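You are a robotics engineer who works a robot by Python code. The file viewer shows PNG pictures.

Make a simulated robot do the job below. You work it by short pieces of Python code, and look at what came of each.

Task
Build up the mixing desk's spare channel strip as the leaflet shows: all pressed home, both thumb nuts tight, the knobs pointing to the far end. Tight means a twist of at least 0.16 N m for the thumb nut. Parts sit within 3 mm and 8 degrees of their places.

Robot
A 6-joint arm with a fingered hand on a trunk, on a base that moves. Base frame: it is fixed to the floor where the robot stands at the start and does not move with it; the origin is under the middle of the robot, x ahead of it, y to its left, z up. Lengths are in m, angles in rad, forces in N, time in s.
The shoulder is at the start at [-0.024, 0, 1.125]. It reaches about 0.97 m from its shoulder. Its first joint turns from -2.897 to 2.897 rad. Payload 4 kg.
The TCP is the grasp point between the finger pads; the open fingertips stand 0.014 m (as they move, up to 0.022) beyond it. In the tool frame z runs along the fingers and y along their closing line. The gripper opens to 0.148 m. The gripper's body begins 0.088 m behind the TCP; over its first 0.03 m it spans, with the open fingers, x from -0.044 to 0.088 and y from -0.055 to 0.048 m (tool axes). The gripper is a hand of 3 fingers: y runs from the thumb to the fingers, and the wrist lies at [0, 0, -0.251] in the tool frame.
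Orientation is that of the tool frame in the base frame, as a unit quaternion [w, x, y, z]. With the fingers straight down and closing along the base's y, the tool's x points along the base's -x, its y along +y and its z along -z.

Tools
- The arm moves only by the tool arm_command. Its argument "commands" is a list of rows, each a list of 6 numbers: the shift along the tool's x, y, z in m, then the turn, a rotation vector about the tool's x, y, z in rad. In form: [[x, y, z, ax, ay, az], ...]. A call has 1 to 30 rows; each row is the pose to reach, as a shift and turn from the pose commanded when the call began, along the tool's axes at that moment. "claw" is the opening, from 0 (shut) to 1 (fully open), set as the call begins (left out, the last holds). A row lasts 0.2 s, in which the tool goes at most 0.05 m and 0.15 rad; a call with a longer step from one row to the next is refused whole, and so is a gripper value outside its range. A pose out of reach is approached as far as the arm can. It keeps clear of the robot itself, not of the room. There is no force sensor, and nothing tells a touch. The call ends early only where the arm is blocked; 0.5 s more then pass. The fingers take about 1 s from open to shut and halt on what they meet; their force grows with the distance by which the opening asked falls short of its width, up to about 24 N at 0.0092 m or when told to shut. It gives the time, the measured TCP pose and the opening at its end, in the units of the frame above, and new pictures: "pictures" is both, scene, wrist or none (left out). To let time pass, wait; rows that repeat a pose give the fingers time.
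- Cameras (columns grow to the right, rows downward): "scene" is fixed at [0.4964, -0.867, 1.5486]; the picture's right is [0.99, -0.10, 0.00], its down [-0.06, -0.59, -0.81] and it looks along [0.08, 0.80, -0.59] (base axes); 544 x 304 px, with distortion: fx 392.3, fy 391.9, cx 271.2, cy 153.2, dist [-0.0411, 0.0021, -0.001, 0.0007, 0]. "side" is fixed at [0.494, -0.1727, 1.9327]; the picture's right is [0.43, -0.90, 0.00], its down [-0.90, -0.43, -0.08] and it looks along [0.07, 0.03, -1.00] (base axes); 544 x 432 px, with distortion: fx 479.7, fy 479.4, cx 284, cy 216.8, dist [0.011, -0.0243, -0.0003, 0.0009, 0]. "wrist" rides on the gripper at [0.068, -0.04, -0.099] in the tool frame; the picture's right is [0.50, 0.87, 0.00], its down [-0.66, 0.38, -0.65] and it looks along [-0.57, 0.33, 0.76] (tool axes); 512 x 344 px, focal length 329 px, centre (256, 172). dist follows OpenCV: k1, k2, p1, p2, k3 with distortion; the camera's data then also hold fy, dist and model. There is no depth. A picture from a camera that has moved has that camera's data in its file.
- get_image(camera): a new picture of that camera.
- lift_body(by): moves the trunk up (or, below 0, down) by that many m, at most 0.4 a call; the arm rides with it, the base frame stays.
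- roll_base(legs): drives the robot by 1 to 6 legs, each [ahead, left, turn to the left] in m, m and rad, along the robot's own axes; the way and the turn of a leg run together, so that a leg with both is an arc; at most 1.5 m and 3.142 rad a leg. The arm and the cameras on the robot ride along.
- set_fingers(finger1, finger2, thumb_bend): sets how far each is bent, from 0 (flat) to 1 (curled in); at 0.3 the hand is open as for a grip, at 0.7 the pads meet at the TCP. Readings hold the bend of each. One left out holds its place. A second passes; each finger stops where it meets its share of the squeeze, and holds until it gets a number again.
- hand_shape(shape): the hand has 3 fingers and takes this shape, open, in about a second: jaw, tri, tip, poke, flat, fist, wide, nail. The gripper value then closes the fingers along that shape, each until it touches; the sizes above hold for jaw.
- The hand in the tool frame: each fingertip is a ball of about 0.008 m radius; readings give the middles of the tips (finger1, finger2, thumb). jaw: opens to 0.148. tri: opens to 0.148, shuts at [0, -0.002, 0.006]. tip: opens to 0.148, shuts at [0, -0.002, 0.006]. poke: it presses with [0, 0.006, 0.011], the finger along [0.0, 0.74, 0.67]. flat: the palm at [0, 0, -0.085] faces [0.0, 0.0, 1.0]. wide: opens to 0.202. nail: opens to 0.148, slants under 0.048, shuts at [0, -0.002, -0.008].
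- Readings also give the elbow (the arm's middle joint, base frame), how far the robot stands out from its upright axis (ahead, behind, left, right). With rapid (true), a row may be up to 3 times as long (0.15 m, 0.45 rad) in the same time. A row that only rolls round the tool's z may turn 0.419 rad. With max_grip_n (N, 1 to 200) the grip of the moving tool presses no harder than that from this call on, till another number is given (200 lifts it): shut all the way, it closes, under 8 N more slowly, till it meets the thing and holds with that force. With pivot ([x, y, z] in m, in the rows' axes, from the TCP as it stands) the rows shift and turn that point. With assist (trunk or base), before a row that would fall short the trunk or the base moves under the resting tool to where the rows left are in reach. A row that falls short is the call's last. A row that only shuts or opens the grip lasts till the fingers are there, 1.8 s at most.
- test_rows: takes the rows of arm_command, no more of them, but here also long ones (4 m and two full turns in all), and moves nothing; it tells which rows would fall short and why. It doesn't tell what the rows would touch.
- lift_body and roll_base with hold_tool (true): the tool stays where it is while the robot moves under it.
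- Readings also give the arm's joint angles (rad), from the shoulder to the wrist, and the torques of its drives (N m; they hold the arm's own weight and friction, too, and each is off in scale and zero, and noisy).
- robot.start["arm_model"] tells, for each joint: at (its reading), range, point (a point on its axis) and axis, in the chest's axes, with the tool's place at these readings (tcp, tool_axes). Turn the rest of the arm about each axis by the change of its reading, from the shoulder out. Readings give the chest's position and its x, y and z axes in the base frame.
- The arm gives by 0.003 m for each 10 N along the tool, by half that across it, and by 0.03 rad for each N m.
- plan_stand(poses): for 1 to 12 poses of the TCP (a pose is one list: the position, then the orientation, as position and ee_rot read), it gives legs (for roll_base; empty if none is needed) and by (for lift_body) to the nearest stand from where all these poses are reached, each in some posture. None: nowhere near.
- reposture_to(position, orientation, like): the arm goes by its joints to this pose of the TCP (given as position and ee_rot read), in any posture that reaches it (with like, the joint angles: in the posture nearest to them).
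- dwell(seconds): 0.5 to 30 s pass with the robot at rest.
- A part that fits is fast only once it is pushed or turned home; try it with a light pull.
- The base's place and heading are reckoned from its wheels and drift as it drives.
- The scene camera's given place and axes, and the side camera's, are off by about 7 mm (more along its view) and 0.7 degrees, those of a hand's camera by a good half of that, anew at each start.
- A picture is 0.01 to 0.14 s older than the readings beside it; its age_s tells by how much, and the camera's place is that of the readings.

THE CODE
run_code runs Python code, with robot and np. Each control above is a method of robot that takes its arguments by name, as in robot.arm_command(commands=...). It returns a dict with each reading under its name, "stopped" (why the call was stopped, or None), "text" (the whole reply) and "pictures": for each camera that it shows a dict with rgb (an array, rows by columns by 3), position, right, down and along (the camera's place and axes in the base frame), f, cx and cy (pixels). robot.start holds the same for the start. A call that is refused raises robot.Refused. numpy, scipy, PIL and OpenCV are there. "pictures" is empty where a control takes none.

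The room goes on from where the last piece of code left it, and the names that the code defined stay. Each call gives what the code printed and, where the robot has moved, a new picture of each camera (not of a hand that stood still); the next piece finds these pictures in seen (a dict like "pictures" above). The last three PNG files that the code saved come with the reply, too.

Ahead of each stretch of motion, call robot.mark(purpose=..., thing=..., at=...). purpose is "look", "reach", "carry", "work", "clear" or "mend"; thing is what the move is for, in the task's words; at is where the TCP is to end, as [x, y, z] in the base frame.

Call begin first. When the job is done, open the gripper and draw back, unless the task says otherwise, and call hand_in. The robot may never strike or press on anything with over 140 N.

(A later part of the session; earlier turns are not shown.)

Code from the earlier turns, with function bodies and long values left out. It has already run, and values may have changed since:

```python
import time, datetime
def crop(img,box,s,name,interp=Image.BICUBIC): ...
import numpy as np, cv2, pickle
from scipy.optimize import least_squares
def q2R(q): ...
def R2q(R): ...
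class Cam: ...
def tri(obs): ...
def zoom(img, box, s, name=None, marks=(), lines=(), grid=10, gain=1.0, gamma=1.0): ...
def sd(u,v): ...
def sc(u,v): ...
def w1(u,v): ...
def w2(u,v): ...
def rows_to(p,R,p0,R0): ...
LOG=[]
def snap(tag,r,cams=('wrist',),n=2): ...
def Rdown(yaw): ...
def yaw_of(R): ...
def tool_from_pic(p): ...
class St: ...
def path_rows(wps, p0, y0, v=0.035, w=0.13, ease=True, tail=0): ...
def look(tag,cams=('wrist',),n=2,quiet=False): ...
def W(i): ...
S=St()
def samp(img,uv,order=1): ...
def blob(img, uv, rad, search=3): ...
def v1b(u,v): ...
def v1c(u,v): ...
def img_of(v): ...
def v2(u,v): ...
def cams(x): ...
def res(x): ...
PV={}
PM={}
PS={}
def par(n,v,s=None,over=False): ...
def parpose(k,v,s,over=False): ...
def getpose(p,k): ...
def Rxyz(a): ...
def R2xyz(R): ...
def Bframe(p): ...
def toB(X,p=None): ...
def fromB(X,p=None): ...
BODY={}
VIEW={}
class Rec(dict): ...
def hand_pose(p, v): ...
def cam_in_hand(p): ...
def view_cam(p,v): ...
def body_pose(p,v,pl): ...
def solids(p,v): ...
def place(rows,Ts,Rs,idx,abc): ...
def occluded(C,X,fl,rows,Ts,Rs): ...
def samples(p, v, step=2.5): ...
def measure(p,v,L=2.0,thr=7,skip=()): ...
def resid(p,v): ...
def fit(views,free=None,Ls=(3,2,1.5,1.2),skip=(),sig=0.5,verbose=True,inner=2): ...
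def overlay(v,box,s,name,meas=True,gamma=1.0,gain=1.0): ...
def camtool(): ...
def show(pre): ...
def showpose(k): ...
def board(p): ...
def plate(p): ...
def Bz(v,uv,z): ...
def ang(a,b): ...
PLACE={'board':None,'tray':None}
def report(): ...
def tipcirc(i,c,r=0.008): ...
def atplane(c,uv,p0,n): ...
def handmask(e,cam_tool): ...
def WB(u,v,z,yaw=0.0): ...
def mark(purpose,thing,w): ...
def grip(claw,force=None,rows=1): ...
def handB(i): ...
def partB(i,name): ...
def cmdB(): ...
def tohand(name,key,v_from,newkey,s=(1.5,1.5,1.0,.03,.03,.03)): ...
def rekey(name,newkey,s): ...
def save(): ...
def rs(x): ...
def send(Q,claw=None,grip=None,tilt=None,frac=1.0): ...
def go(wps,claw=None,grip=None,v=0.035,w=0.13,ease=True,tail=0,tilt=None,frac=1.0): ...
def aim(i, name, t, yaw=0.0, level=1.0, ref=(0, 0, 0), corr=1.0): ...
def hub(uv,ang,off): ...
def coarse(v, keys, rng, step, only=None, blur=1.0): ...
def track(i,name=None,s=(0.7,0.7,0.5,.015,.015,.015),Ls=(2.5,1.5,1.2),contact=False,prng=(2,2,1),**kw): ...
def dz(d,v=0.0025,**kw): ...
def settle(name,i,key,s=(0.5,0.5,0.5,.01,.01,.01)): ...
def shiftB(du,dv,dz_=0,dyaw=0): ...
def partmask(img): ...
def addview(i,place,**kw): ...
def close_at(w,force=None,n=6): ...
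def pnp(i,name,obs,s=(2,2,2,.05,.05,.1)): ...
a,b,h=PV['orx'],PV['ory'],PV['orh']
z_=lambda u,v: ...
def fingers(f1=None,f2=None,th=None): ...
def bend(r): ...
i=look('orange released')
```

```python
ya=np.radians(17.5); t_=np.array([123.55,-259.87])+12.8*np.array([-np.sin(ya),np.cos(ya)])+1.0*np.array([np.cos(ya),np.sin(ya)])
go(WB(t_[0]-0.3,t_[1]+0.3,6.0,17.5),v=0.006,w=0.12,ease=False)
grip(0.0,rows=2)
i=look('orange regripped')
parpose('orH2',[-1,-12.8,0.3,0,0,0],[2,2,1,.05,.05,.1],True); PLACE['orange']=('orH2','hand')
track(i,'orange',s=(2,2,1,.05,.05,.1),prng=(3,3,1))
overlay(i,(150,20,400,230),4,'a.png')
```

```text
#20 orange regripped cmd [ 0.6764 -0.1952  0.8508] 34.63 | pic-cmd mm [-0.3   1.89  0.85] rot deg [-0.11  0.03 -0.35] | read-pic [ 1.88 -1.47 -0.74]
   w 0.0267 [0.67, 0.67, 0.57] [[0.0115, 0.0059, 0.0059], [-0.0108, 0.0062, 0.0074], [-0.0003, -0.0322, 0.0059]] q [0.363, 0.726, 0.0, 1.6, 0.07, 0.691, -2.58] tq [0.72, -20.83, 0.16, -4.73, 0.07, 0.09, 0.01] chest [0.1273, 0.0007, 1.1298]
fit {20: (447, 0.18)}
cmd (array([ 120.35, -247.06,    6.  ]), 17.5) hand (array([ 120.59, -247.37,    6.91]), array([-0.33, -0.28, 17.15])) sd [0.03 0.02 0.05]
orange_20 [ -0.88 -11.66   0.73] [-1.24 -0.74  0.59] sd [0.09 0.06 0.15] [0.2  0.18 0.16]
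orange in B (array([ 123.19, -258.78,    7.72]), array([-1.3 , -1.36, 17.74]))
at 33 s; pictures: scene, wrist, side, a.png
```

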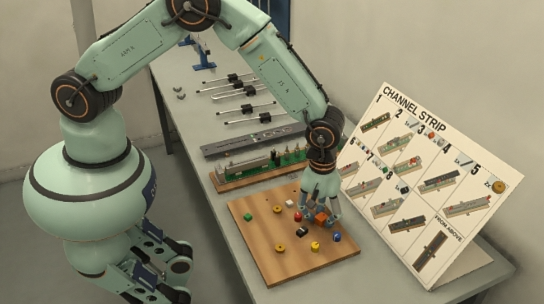

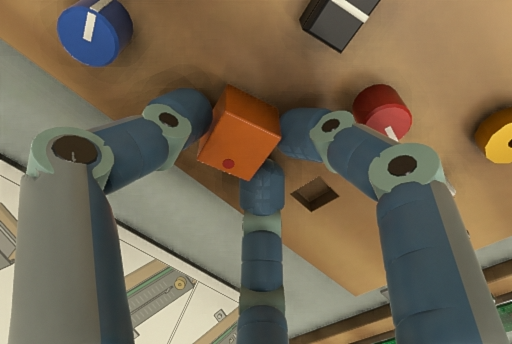

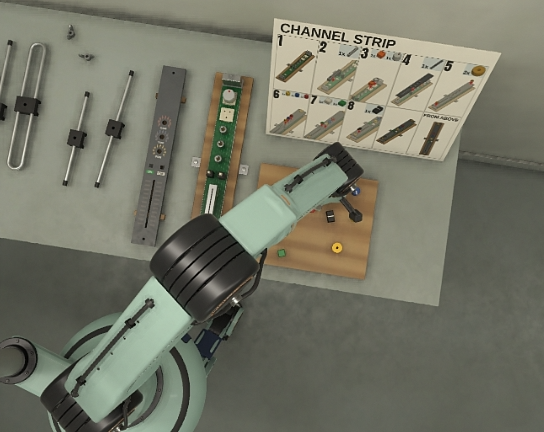

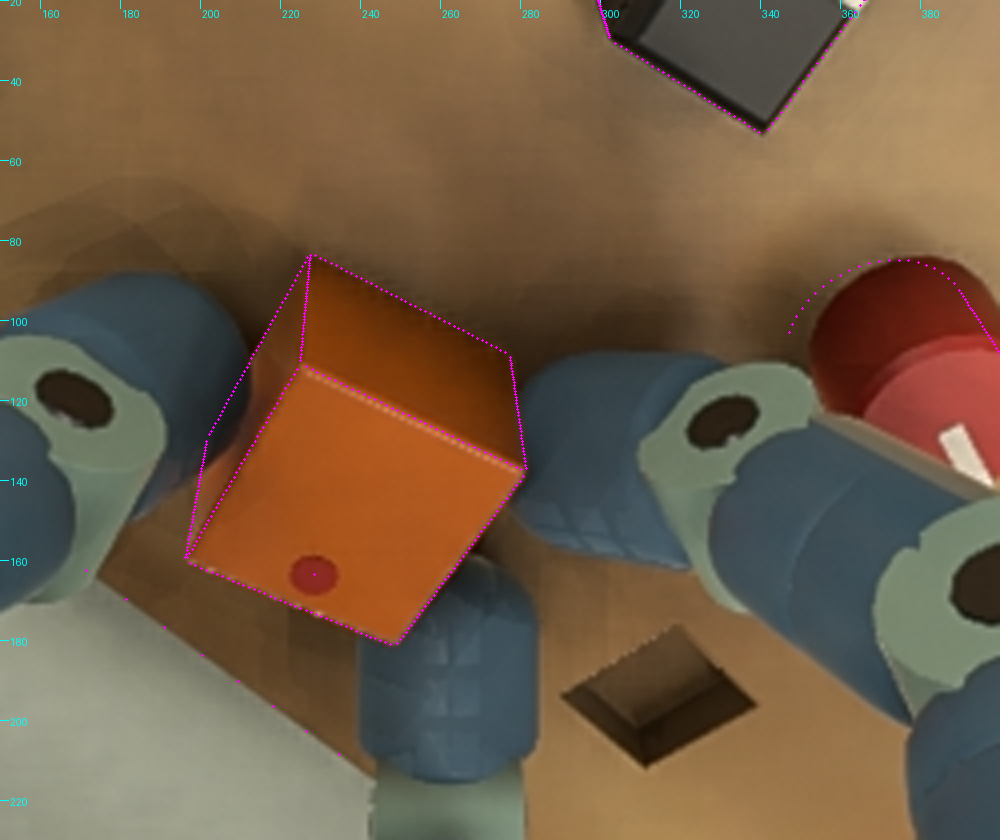

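```python
rekey('red','red2',(3,3,0.1,0,0,0.2)); VIEW[20]['place']['red']=PLACE['red']
coarse(20,['red2.0','red2.1'],(4,4),(.25,.25),only='red/'); fit([20],free=lambda k:k.startswith('red2'),Ls=(2,1.2)); showpose('red2')
c_=toB(S.p)
mark('carry','orange block',WB(PV['u1']+1,11.5,20))
Q=path_rows([WB(c_[0],c_[1],50,17.5),WB(195,-65,68,6),WB(PV['u1']+0.5,11.7,62,0),WB(PV['u1']+0.5,11.7,34,0)],S.p,S.yaw,v=0.035)
send(np.vstack([[list(S.p)+[S.yaw]]*2,Q]))
i=look('orange hover',('wrist','side')); track(i,'orange',s=(2,2,1,.05,.05,.1),prng=(3,3,1))
overlay(i,(0,0,512,344),3,'a.png')
zoom(LOG[i]['pics']['side']['rgb'],(280,165,365,230),12,'b.png')
```

```text
fit {20: (483, 0.16)}
red2 [  76.51 -226.22    2.89] [ 0.    0.   82.26] sd [0.04 0.09 0.1 ] [ 0.    0.   11.46]
#21 orange hover cmd [0.7349 0.0936 0.8788] 17.13 | pic-cmd mm [-1.31  0.78  0.76] rot deg [0.14 0.1  0.26] | read-pic [ 2.75 -1.24  0.15]
   w 0.0239 [0.71, 0.71, 0.57] [[0.0044, 0.0041, 0.0045], [-0.0051, 0.0034, 0.0056], [-0.0007, -0.03, 0.0053]] q [-0.155, 0.733, 0.0, 1.464, -0.024, 0.813, -1.698] tq [-0.91, -21.42, 0.14, -5.82, 0.02, -0.02, 0.06] chest [0.1273, 0.0007, 1.1298]
fit {21: (690, 0.22)}
cmd (array([261.26,  11.7 ,  34.  ]), 0.0) hand (array([261.34,  11.37,  34.08]), array([0.24, 0.01, 0.29])) sd [0.04 0.04 0.07]
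orange_21 [ -1.22 -11.93   2.19] [ 0.82 -1.01  1.27] sd [0.1  0.06 0.15] [0.2  0.2  0.17]
orange in B (array([260.17,  -0.58,  36.22]), array([ 1.06, -1.  ,  1.56]))
at 36 s; pictures: scene, wrist, side, a.png, b.png
```

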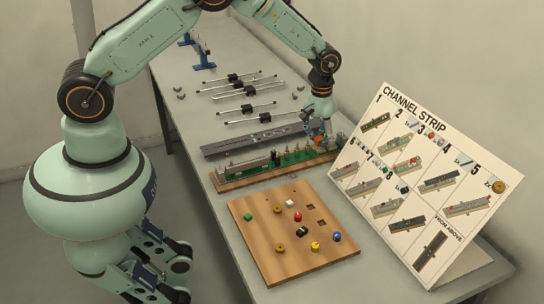

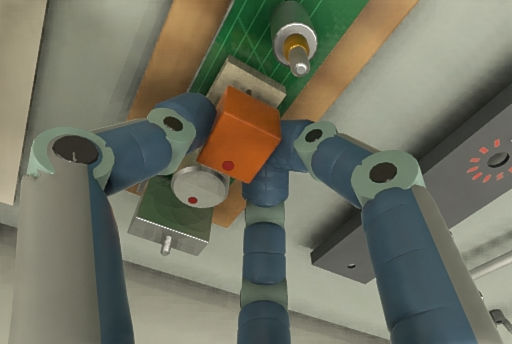

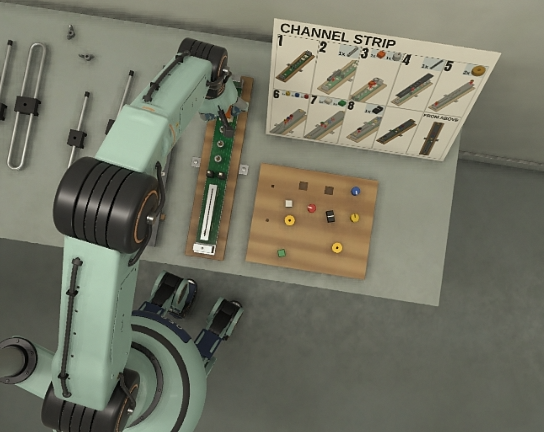

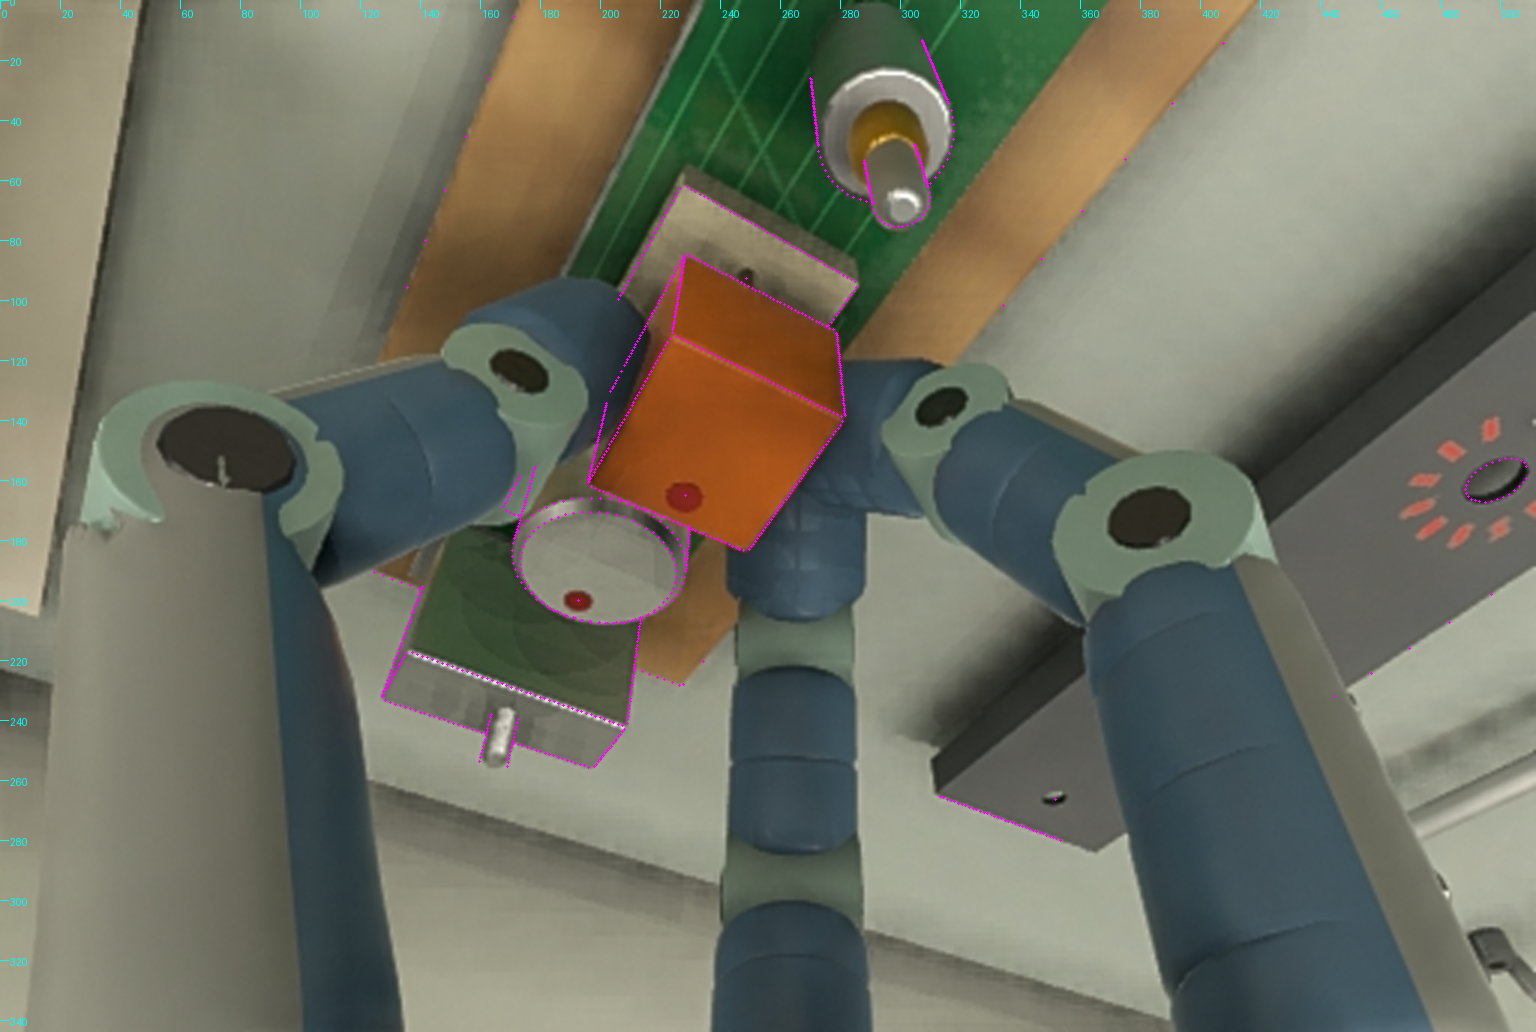

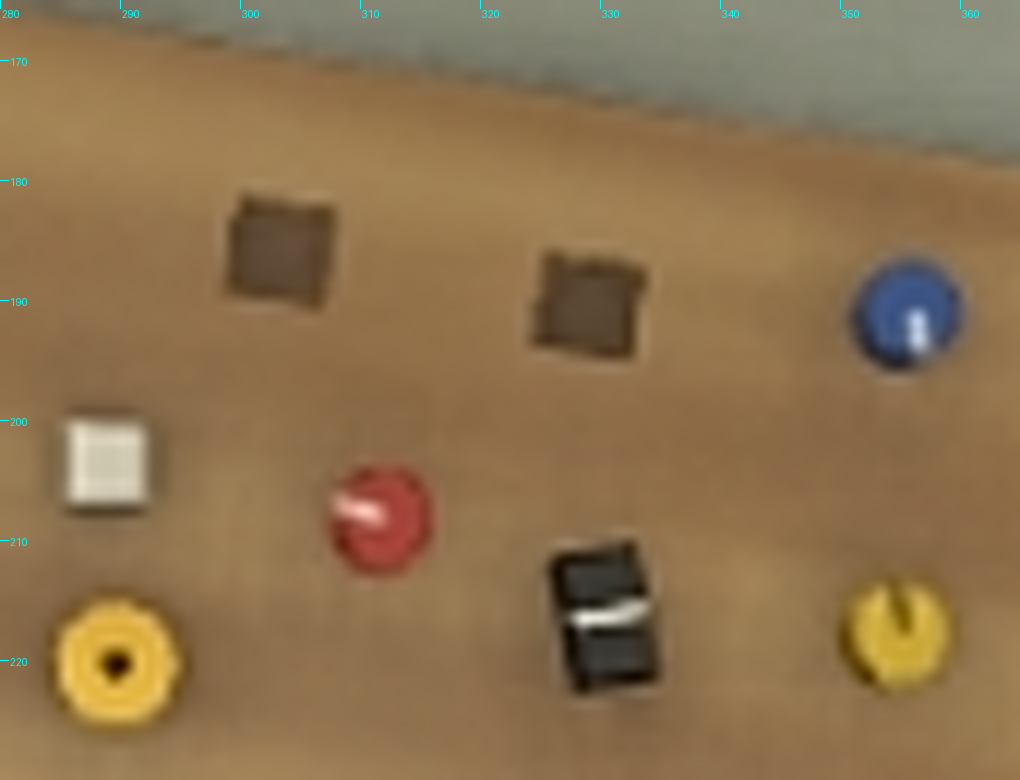

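```python
A=LOG[0]['pics']['side']['rgb'][49:62,375:388]; B_=LOG[0]['pics']['scene']['rgb'][129:142,425:438]
np.set_printoptions(linewidth=200)
print((100*A[...,1]/A[...,0]).round().astype(int)[2:10,2:12]); print(A[...,0].round().astype(int)[2:10,2:12])
print((100*B_[...,1]/B_[...,0]).round().astype(int)[2:11,2:11]); print(B_[...,0].round().astype(int)[2:11,2:11])
zoom(np.hstack([A,B_]),(0,0,26,13),40,'a.png',grid=0,gain=1.25)
```

```text
[[ 97  91  81  64  59  61  79  88  94  97]
 [ 91  77  61  52  51  45  53  71  87  96]
 [ 79  61  53  50  48  50  53  59  80  95]
 [ 60  50  52  51  49  50  52  52  82  96]
 [ 59  51  46  48  53  53  50  66  89  97]
 [ 74  57  52  49  48  53  65  85  95  99]
 [ 92  81  67  54  58  75  87  95  99 100]
 [ 96  94  89  82  85  91  96  98 100 100]]
[[184 191 176 136 135 123 172 186 188 179]
 [187 159 148 152 158 132 126 145 163 180]
 [138 136 155 164 167 166 157 132 145 182]
 [ 89 115 149 164 166 165 152 113 159 200]
 [ 84 105 115 134 158 153 122 119 172 200]
 [100  91 103 110 116 117 119 162 192 178]
 [176 126 102  89 101 135 170 188 195 167]
 [195 194 166 129 152 182 184 176 186 136]]
[[97 97 94 91 88 84 87 92 94]
 [96 93 87 80 71 65 74 86 92]
 [94 87 72 61 54 52 59 80 90]
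 [91 75 56 52 50 50 54 75 89]
 [86 63 50 50 50 51 56 74 89]
 [88 65 50 49 52 53 62 82 92]
 [91 79 58 53 57 65 79 90 95]
 [93 89 75 72 79 85 91 95 97]
 [94 92 89 88 91 93 95 96 98]]
[[209 210 216 224 223 195 203 242 243]
 [212 218 214 210 188 162 170 207 225]
 [218 206 172 176 182 173 159 200 207]
 [199 157 143 178 193 187 167 188 216]
 [173 120 134 173 194 189 170 178 216]
 [197 122 126 153 177 165 158 199 227]
 [221 158 120 132 149 155 182 223 218]
 [234 215 141 148 182 202 217 218 210]
 [240 238 207 204 216 220 210 162 192]]
at 36 s; pictures: a.png
```

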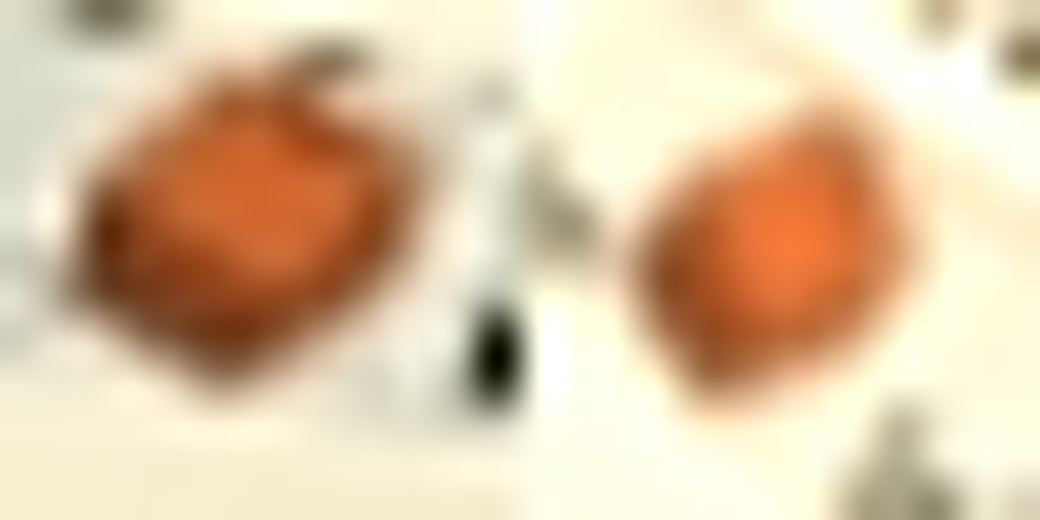

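```python
g,T=aim(21,'orange',(PV['u1'],0,7.5),ref=(0,0,-PV['orh']))
go(g,tilt=T,v=0.004,ease=False)
i=look('orange low'); track(i,'orange',s=(1,1,1,.02,.02,.03))
```

```text
#22 orange low cmd [0.7355 0.0943 0.8714] 15.58 | pic-cmd mm [1.1  0.79 0.34] rot deg [ 0.16  0.08 -0.01] | read-pic [ 0.06 -0.59  0.11]
   w 0.0239 [0.71, 0.71, 0.57] [[0.0044, 0.0041, 0.0045], [-0.0051, 0.0034, 0.0056], [-0.0007, -0.03, 0.0053]] q [-0.166, 0.757, 0.0, 1.44, -0.051, 0.831, -1.639] tq [-0.03, -22.91, 0.32, -5.78, 0.01, -0.04, -0.01] chest [0.1273, 0.0007, 1.1298]
fit {22: (680, 0.21)}
cmd (array([262.12,  12.2 ,  26.66]), -1.55) hand (array([262.59,  12.67,  26.15]), array([-0.73,  0.9 , -1.58])) sd [0.04 0.05 0.08]
orange_22 [ -1.41 -12.03   2.36] [ 1.07 -1.29  1.17] sd [0.1  0.06 0.15] [0.2  0.2  0.17]
orange in B (array([260.89,   0.71,  28.69]), array([ 0.3 , -0.42, -0.42]))
at 37 s; pictures: scene, wrist, side
```

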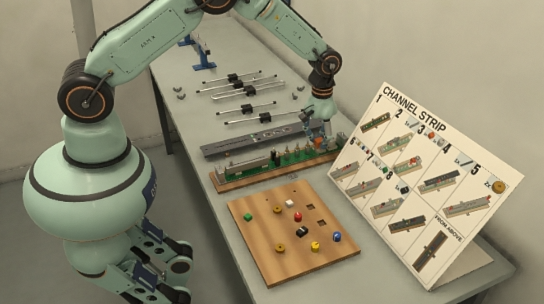

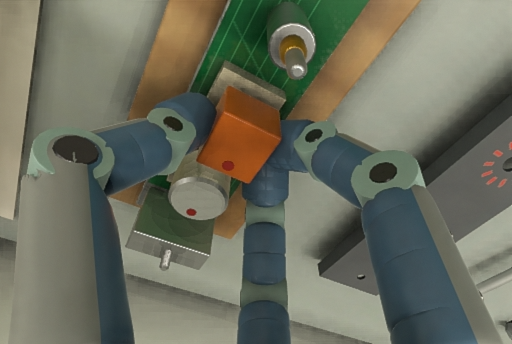

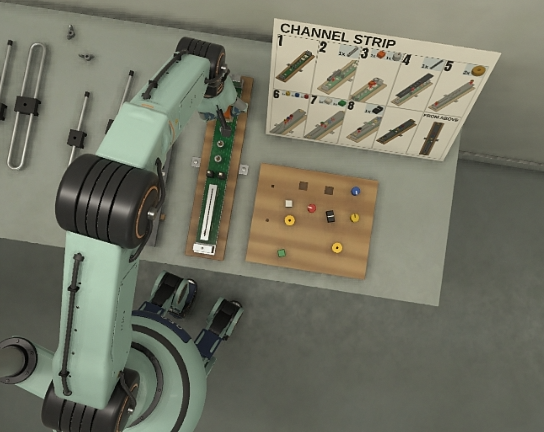

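```python
def press(i,name,uv,z0,depth,ref,level=0.5,yaw=0.0,v=0.003):
    g0,T=aim(i,name,(uv[0],uv[1],z0),ref=ref,level=level,yaw=yaw)
    g=list(g0); g[2]-=depth/1e3
    return g,lambda: send(np.vstack([[g0],path_rows([g],g0[:3],g0[3],v=v,ease=False)]),tilt=T,frac=0.1)
g,do=press(22,'orange',(PV['u1'],0),6.0,12.5,(0,0,-PV['orh']))
mark('work','orange block',g); do()
i=look('orange pressed'); track(i,'orange',s=(1,1,1.5,.03,.03,.03),contact=True,prng=(2,2,3))
overlay(i,(120,20,370,270),4,'a.png')
```

```text
#23 orange pressed cmd [0.7355 0.0935 0.8578] 16.01 | pic-cmd mm [0.93 0.76 5.88] rot deg [-0.14 -0.31  0.05] | read-pic [-0.09  0.06 -0.92]
   w 0.024 [0.71, 0.71, 0.58] [[0.0044, 0.0041, 0.0045], [-0.005, 0.0052, 0.0054], [0.0, -0.0298, 0.0045]] q [-0.168, 0.773, 0.0, 1.438, -0.066, 0.813, -1.634] tq [1.73, -17.2, 0.22, -3.2, -0.47, -0.11, 0.01] chest [0.1255, 0.0003, 1.129]
fit {23: (677, 0.21)}
cmd (array([261.82,  11.44,  13.04]), -1.13) hand (array([262.3 ,  12.09,  18.54]), array([-1.37,  0.76, -1.13])) sd [0.04 0.05 0.09]
orange_23 [ -1.33 -11.69   2.66] [ 0.79 -2.52  0.65] sd [0.1  0.05 0.15] [0.2  0.2  0.16]
orange in B (array([260.78,   0.49,  21.5 ]), array([-0.63, -1.78, -0.5 ]))
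at 38 s; pictures: scene, wrist, side, a.png
```

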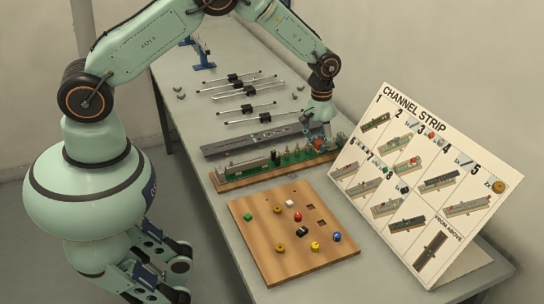

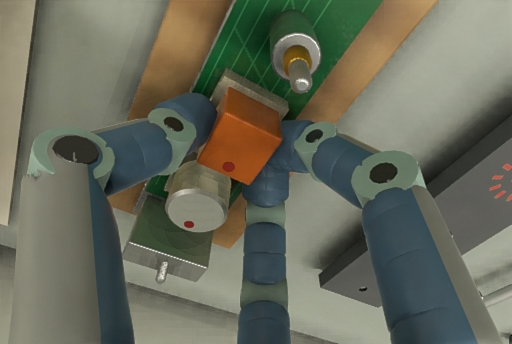

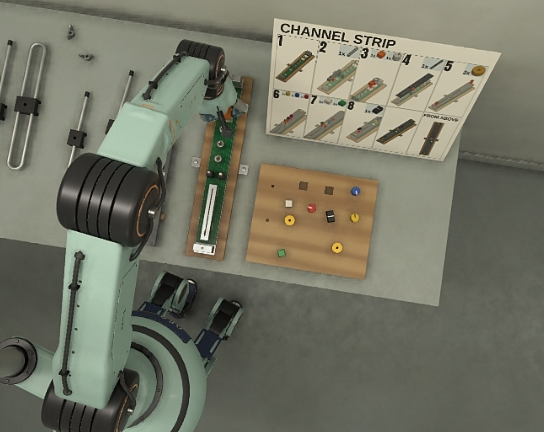

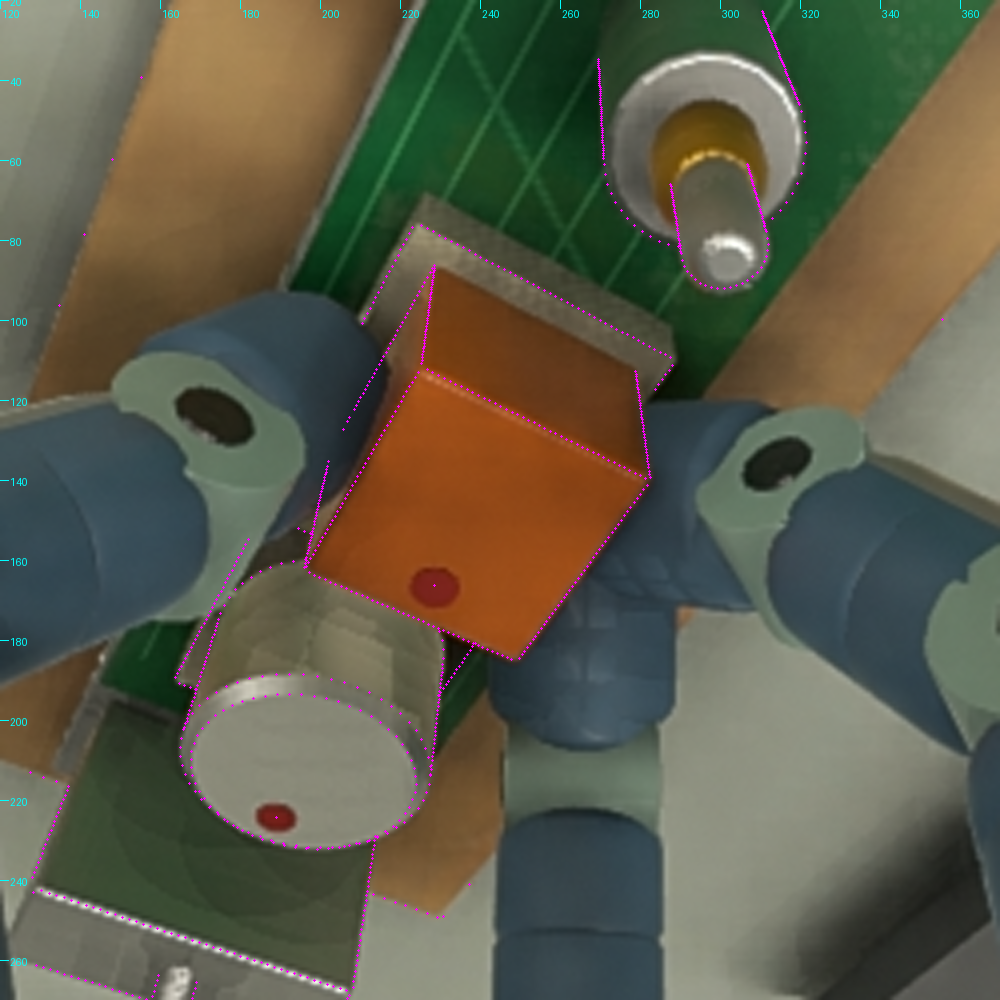

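```python
dz(8.0,v=0.0045)
i=look('orange pulled'); track(i,'orange',s=(1,1,1.5,.03,.03,.03),contact=True,prng=(2,2,3))
overlay(i,(120,20,370,270),4,'a.png')
```

```text
#24 orange pulled cmd [0.7355 0.0935 0.8658] 16.01 | pic-cmd mm [ 1.26  0.99 -2.5 ] rot deg [-0.    0.03  0.03] | read-pic [-0.12 -0.57  0.26]
   w 0.024 [0.71, 0.71, 0.57] [[0.0044, 0.0041, 0.0045], [-0.0044, 0.0042, 0.0047], [0.0003, -0.0305, 0.0054]] q [-0.168, 0.77, 0.0, 1.442, -0.063, 0.819, -1.637] tq [-0.34, -25.04, 0.13, -6.17, 0.09, 0.43, 0.03] chest [0.1282, 0.0007, 1.1298]
fit {24: (659, 0.22)}
cmd (array([261.82,  11.44,  21.04]), -1.13) hand (array([262.39,  12.11,  18.06]), array([-1.23,  0.99, -1.08])) sd [0.04 0.05 0.08]
orange_24 [ -1.34 -12.05   2.33] [ 1.09 -1.39  0.78] sd [0.14 0.07 0.21] [0.29 0.26 0.17]
orange in B (array([260.87,   0.15,  20.67]), array([-0.16, -0.42, -0.32]))
at 39 s; pictures: scene, wrist, side, a.png
```

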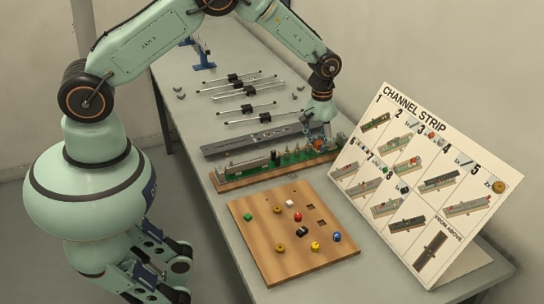

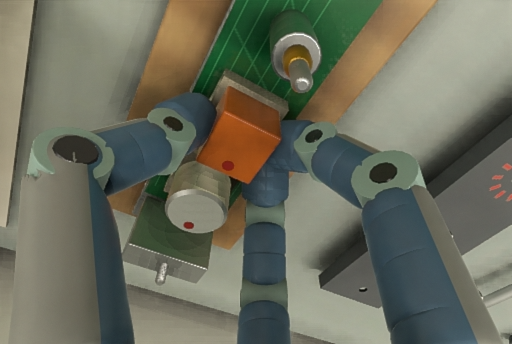

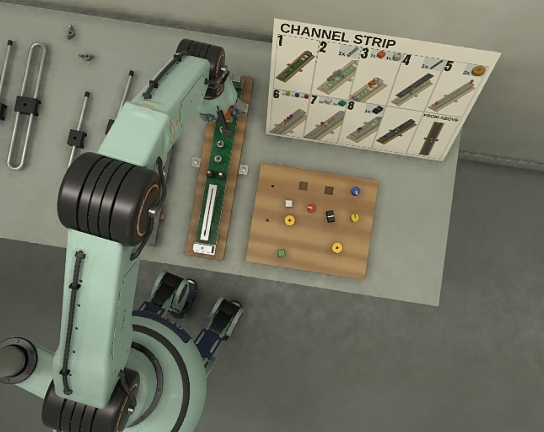

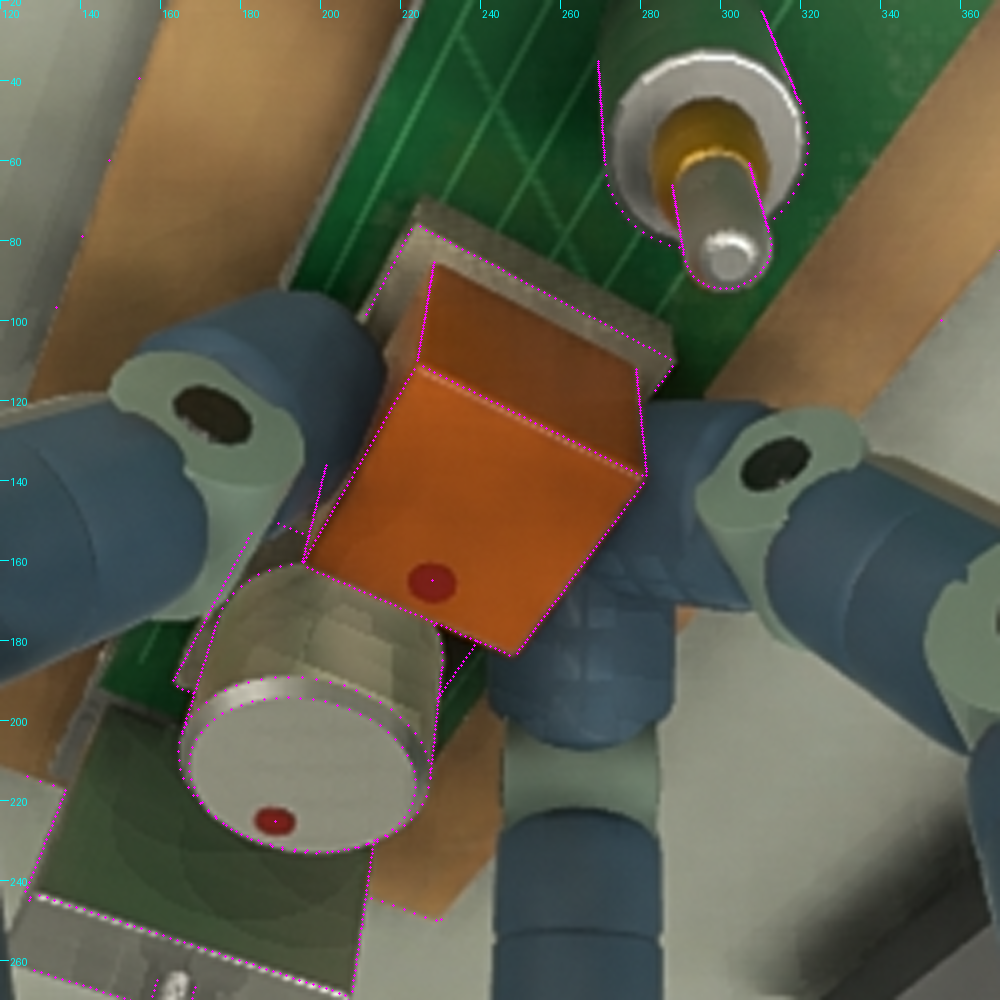

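```python
settle('orange',24,'orangeIn')
c_=toB(S.p)
mark('clear','orange block',WB(c_[0],c_[1],58))
grip(0.40)
g=WB(144.5,152,-3.5,0)
mark('reach','faceplate',g)
go([WB(c_[0],c_[1],64,-1),WB(144.5,152,50,0),WB(144.5,152,22,0)],claw=0.61,tilt=np.eye(3),frac=0.5,v=0.04)
i=look('over plate',('wrist','scene')); track(i)
overlay(i,(0,0,512,344),3,'a.png'); save()
```

```text
#25 over plate cmd [0.582  0.1932 0.8668] 17.13 | pic-cmd mm [-1.6   2.09 -0.44] rot deg [-0.05  0.1  -0.13] | read-pic [ 0.85  0.17 -0.15]
   w 0.0899 [0.46, 0.46, 0.46] [[0.046, 0.0265, 0.0055], [-0.0457, 0.027, 0.0063], [-0.0001, -0.0534, 0.0065]] q [-0.428, 0.545, 0.0, 1.95, -0.106, 0.531, -1.347] tq [-0.47, -17.71, 0.06, -4.38, 0.12, -0.02, 0.0] chest [0.1263, 0.0012, 1.1286]
fit {25: (127, 0.15)}
cmd (array([144.5, 152. ,  22. ]), 0.0) hand (array([143.46, 154.36,  21.88]), array([-0.07,  0.  , -0.1 ])) sd [0.11 0.17 0.21]
at 43 s; pictures: scene, wrist, side, a.png
```

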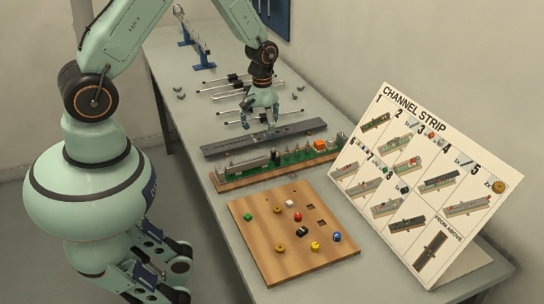

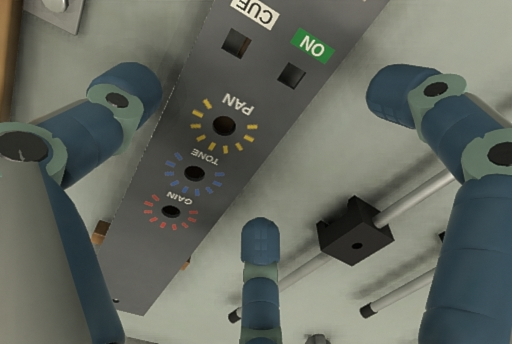

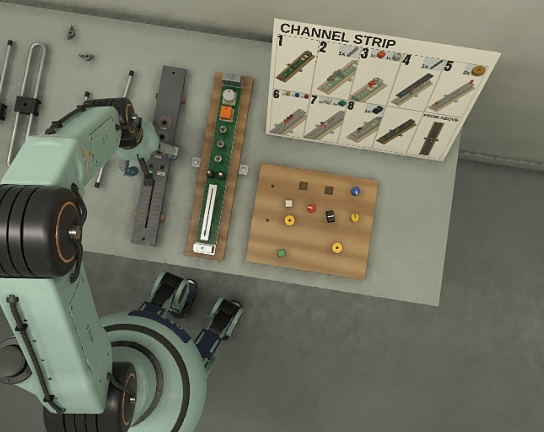

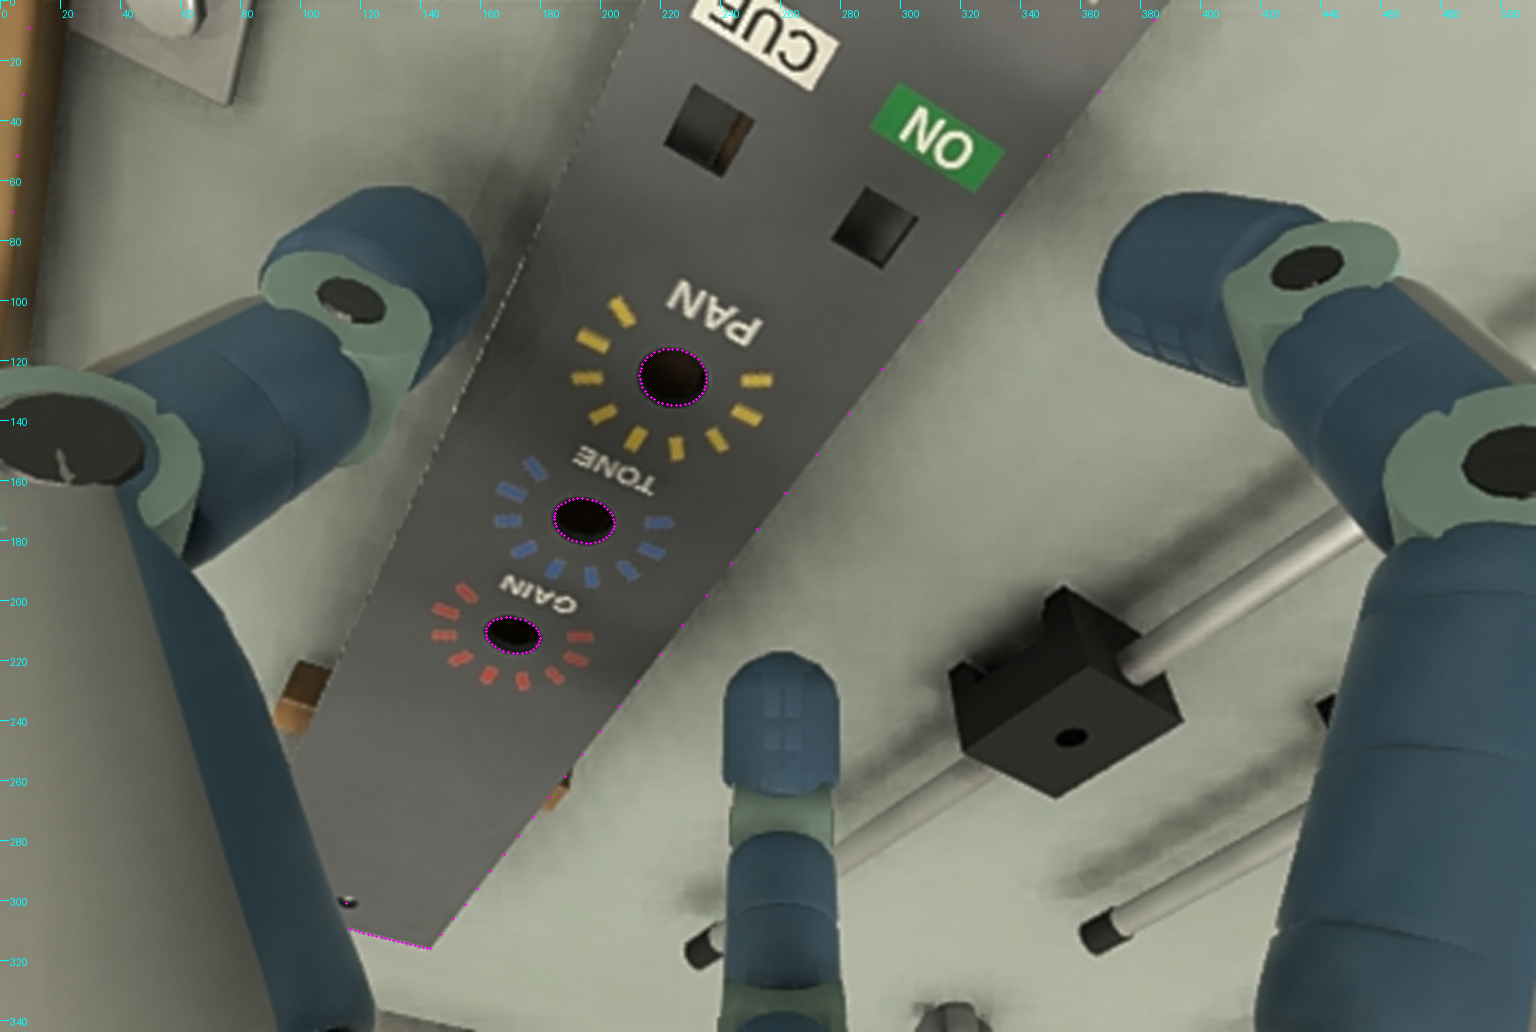

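```python
c=view_cam(PV,25); tp,Rp=body_pose(PV,25,PLACE['plate'])
f=lambda u,v: Rp.T@(atplane(c,(u/3,v/3),tp,Rp[:,2])-tp)
for nm,L in dict(sqR=[(695,83),(756,121),(723,178),(663,146)],sqL=[(865,186),(919,217),(883,268),(831,239)],on=[(899,83),(1005,152),(975,192),(869,126)],cue=[(840,44),(813,90),(690,13)]).items():
    print(nm,[f(*a)[:2].round(1) for a in L])
c=view_cam(PV,21)
zoom(W(21),(300,170,400,300),8,'a.png',gamma=0.7); zoom(W(13),(270,200,400,310),8,'b.png',gamma=0.7)
```

```text
sqR [array([-32. , -17.4]), array([-31.8,  -8.5]), array([-23.1,  -8.6]), array([-22.9, -17.4])]
sqL [array([-31.8,   8.3]), array([-32. ,  17.1]), array([-23.3,  17.2]), array([-23.2,   8.5])]
on [array([-44.9,   4.5]), array([-44.9,  21.4]), array([-38.7,  21.4]), array([-38.6,   4.3])]
cue [array([-45. ,  -4.3]), array([-38.8,  -4.3]), array([-38.8, -21.7])]
at 43 s; pictures: a.png, b.png
```

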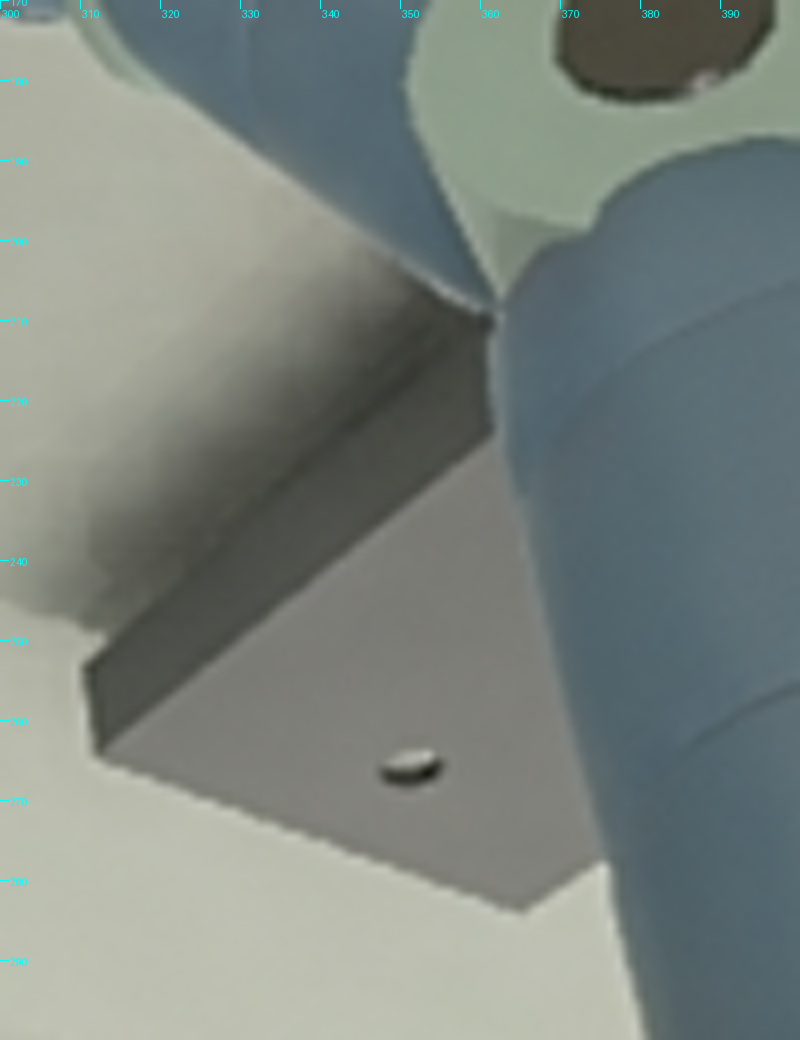

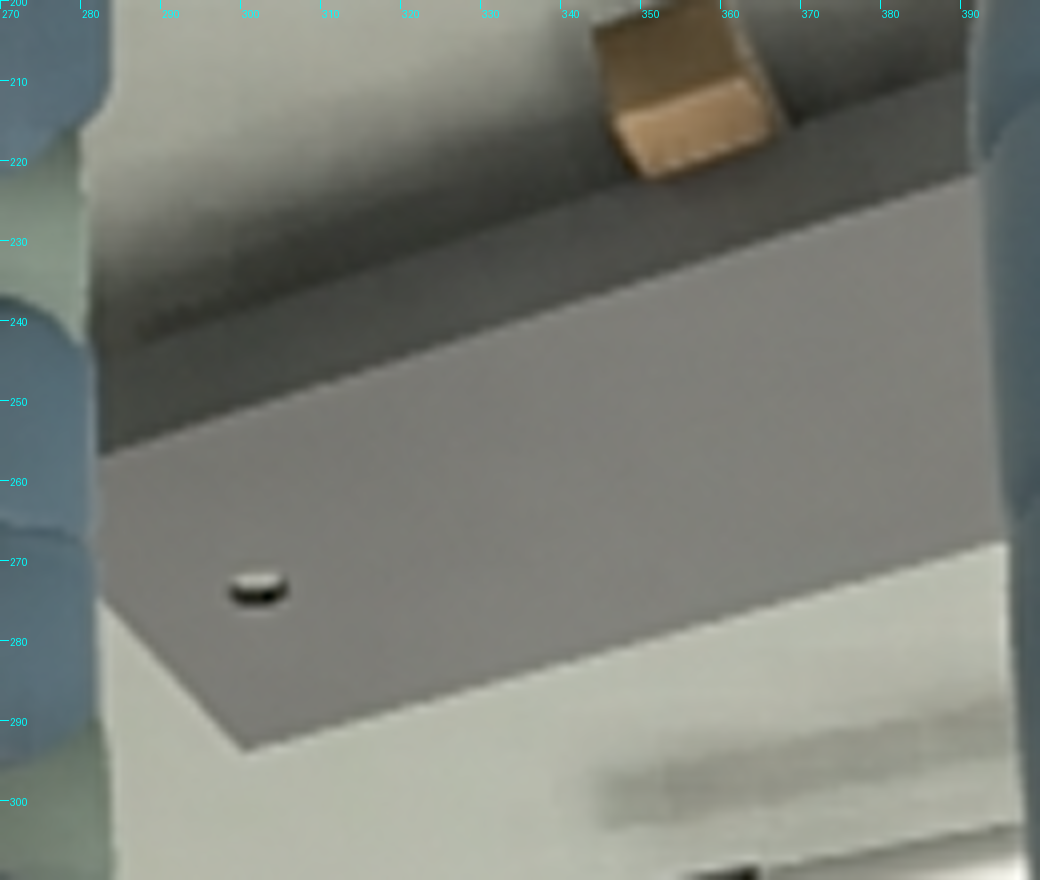

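```python
tp,Rp=body_pose(PV,21,PLACE['plate']); c=view_cam(PV,21)
print([ (Rp.T@(atplane(c,uv,tp-Rp[:,1]*PV['fpy'],Rp[:,1])-tp)).round(1) for uv in [(300+82/8,170+665/8),(300+97/8,170+757/8)]])
for k,v in dict(squ=-27.6,sqh=4.45,lbu=-41.8,lbx=3.1,lby=8.55,fpr=3.0).items(): par(k,v,1)
PV['fph']=PM['fph']=12
def plate(p):
    m=(p['uN']+p['uF'])/2
    L=[('top','Bt',0,0,-2,0,p['fpx'],p['fpy'])]+[('flange','Bbx',0,k*(p['fpy']-1),-p['fph'],-2,p['fpx'],1) for k in (1,-1)]
    L+=[('hole','Ct',p[k]-m,0,0,0,p['fpr'],p['fpr']) for k in ('uN','uF')]+[('pothole','Ct',p['po0']+k*p['pod']-m,0,0,0,p['fphr'],p['fphr']) for k in range(3)]+[('slot','Bt',p['fpsu'],0,0,0,p['fpsx'],p['fpsy'])]
    for k in (1,-1): L+=[('sq','Bt',p['squ'],k*p['swv'],0,0,p['sqh'],p['sqh']),('label','Bt',p['lbu'],k*p['swv'],0,0,p['lbx'],p['lby'])]
    return L
BODY['plate']=plate
# pots have a chamfered rim and tip; studs a chamfered tip
par('shc',1.2,0.5); par('pcf',0.8,0.4)
def board(p):
    L=[('base','Bt',(p['b0']+p['b1'])/2,0,p['tz'],p['bz'],(p['b1']-p['b0'])/2,p['bw'])]
    for n in 'NF':
        L+=[('blk'+n,'Bts',p['u'+n],0,p['pz'],p['kz'],p['kx'],p['ky']),('stud'+n,'Cs',p['u'+n],0,p['kz']+2,p['stz']-1,p['str_'],p['str_'])]
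    for n,u in (('N',0),('F',p['fs'])):
        L+=[('sock'+n,'Bt',u,0,p['pz'],-0.0,p['sh'],p['sh']),('hole'+n,'P',u,0,0,0,1.5,1.5)]
    for n in '12':
        L+=[('s'+n,'Bt',p['u'+n],0,p['pz'],0,p['h'+n],p['h'+n])]+[('s%sh'%n,'P',p['s'+n+a],k*p['s'+n+'v'],0,0,1.4,1.4) for a,k in (('a',0),('b',1),('b',-1))]
    for k in (1,-1):
        L+=[('sw','Bts',p['swu'],k*p['swv'],p['pz'],p['swz'],p['swh'],p['swh']),('stem','Btos',p['swu'],k*p['swv'],p['swz'],p['smz'],p['smh'],p['smh'])]
    for k in range(3):
        u=p['po0']+k*p['pod']
        L+=[('pot','Ctos',u,0,p['pz'],p['poz'],p['por'],p['por']),('collar','C',u,0,p['poz'],p['kz']+2,3.6,3.6),('shaft','Ctos',u,0,p['kz']+3,p['shz'],p['shr'],p['shr'])]
    return L
BODY['board']=board
PV['poz']=19.0
par('btc',1.2,0.5); PV['btx']=PM['btx']=8.3
for n in ('white','green'): BODY[n]=lambda p:[('body','Btosb',0,0,-p['bth'],-p['btc'],p['btx'],p['btx']),('top','Bt',0,0,-p['btc'],0,p['btx']-p['btc'],p['btx']-p['btc'])]
PV['white0.2']=PV['green0.2']=-2.2; PV['bth']=12
for k in ('canIn','orangeIn','faderIn'):
    PV[k+'.3']=PV[k+'.4']=PM[k+'.3']=PM[k+'.4']=0; PS[k+'.3']=PS[k+'.4']=0.001
ALL=[0,1,2,3,4,6,7,11,12,13,14,17,19,21,22,25,'side','scene']
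t0=time.time(); fit(ALL,Ls=(2,1.5,1.2)); print(time.time()-t0)
def dims(): print(' '.join('%s=%.2f'%(k,PV[k]) for k in PV if '.' not in k or k.startswith('B.')), 'Bt deg',np.degrees(PV['B.t']),'f',PV['f'],PV['k1'])
dims()
for k in ['he','plate0','canIn','white0','green0','blue0','yellow0','red0','cap0','nutA0','nutB0']: showpose(k)
print(handB(25),cmdB())
overlay(25,(60,0,400,330),4,'a.png'); overlay(4,(100,0,300,150),5,'b.png')
```

```text
[array([209.7, -26.7, -10.8]), array([209.6, -26.7,  -0.4])]
fit {0: (1167, 0.13), 1: (1297, 0.15), 2: (1008, 0.16), 3: (785, 0.16), 4: (536, 0.17), 6: (584, 0.15), 7: (555, 0.13), 11: (498, 0.15), 12: (512, 0.14), 13: (510, 0.09), 14: (533, 0.1), 17: (474, 0.13), 19: (477, 0.13), 21: (713, 0.16), 22: (708, 0.18), 25: (304, 0.1), 'side': (1135, 0.2), 'scene': (1064, 0.15)}
24.477842569351196
tz=-28.21 bz=-16.97 b0=-72.55 b1=361.83 bw=44.58 pz=-6.05 uN=-50.87 uF=340.36 kx=7.68 ky=20.70 kz=23.20 str_=2.41 stz=35.02 fs=79.87 sh=9.13 u1=260.64 u2=300.44 h1=15.00 h2=15.03 s1a=253.56 s1b=267.52 s1v=6.03 s2a=308.53 s2b=295.34 s2v=6.88 swu=116.88 swv=12.97 swh=6.71 swz=21.23 smh=2.49 smz=34.18 po0=152.93 pod=33.91 por=7.88 poz=18.74 shr=2.97 shz=37.72 t0=-64.82 t1=164.94 t2=-369.38 t3=-95.03 trz=-14.56 fpx=209.46 fpy=26.93 fph=10.38 fdx=62.57 fdy=8.82 fdh=21.82 fsx=54.11 fsy=1.14 lvu=-46.00 lvx=4.50 lvy=0.90 lvh=15.00 canr=13.95 canh=21.30 cand=8.04 orx=12.66 ory=11.83 orh=21.06 ord_=8.26 knr=9.36 knh=16.72 nr=11.23 nh=8.87 btx=7.82 bth=12.17 cpx=12.77 cpy=7.89 cph=11.61 fphr=5.34 fpsu=-114.77 fpsx=55.91 fpsy=1.87 ptu=4.26 ptx=4.35 pty=1.17 B.x=488.88 B.y=5.34 B.z=844.76 B.t=0.30 f=0.00 k1=-0.00 canc=1.49 knc=1.10 squ=-27.75 sqh=4.41 lbu=-42.10 lbx=3.33 lby=8.57 fpr=2.56 shc=1.20 pcf=0.80 btc=0.67 Bt deg 17.14439261743689 f 0.0011160076720873715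 -0.0015596192974825362
he [-3.35 -0.84 -4.11] [ 0.1   0.3  -0.53] sd [0.36 0.39 0.43] [0.06 0.07 0.08]
plate0 [144.81 139.69  -5.68] [ 0.    0.   -0.06] sd [0.17 0.15 0.12] [0.   0.   0.02]
canIn [300.58   0.12  21.44] [ 0.01 -0.   -0.28] sd [0.29 0.07 0.23] [0.06 0.06 0.39]
white0 [  79.23 -172.78   -2.24] [0.  0.  8.6] sd [0.12 0.15 0.16] [0.   0.   0.25]
green0 [ -34.06 -173.83   -3.61] [ 0.    0.   20.01] sd [0.29 0.23 0.6 ] [0.   0.   1.67]
blue0 [ 130.87 -319.09    3.09] [   0.      0.   -159.16] sd [0.22 0.28 0.25] [0.   0.   0.53]
yellow0 [  70.   -325.74    2.74] [ 0.    0.   14.84] sd [0.3  0.35 0.48] [0.   0.   3.41]
red0 [  80.26 -228.79    2.82] [ 0.    0.   83.27] sd [0.13 0.2  0.17] [0.   0.   0.34]
cap0 [  65.04 -271.05   -2.35] [ 0.    0.   18.21] sd [0.17 0.24 0.27] [0.   0.   0.27]
nutA0 [  41.61 -180.65   -2.21] [0. 0. 0.] sd [0.1  0.16 0.16] [0. 0. 0.]
nutB0 [  -3.37 -296.09   -2.04] [0. 0. 0.] sd [0.25 0.3  0.4 ] [0. 0. 0.]
(array([143.31, 154.24,  21.85]), array([ 0.03,  0.04, -0.11])) (array([144.33, 152.12,  22.03]), -0.01)
at 43 s; pictures: a.png, b.png
```

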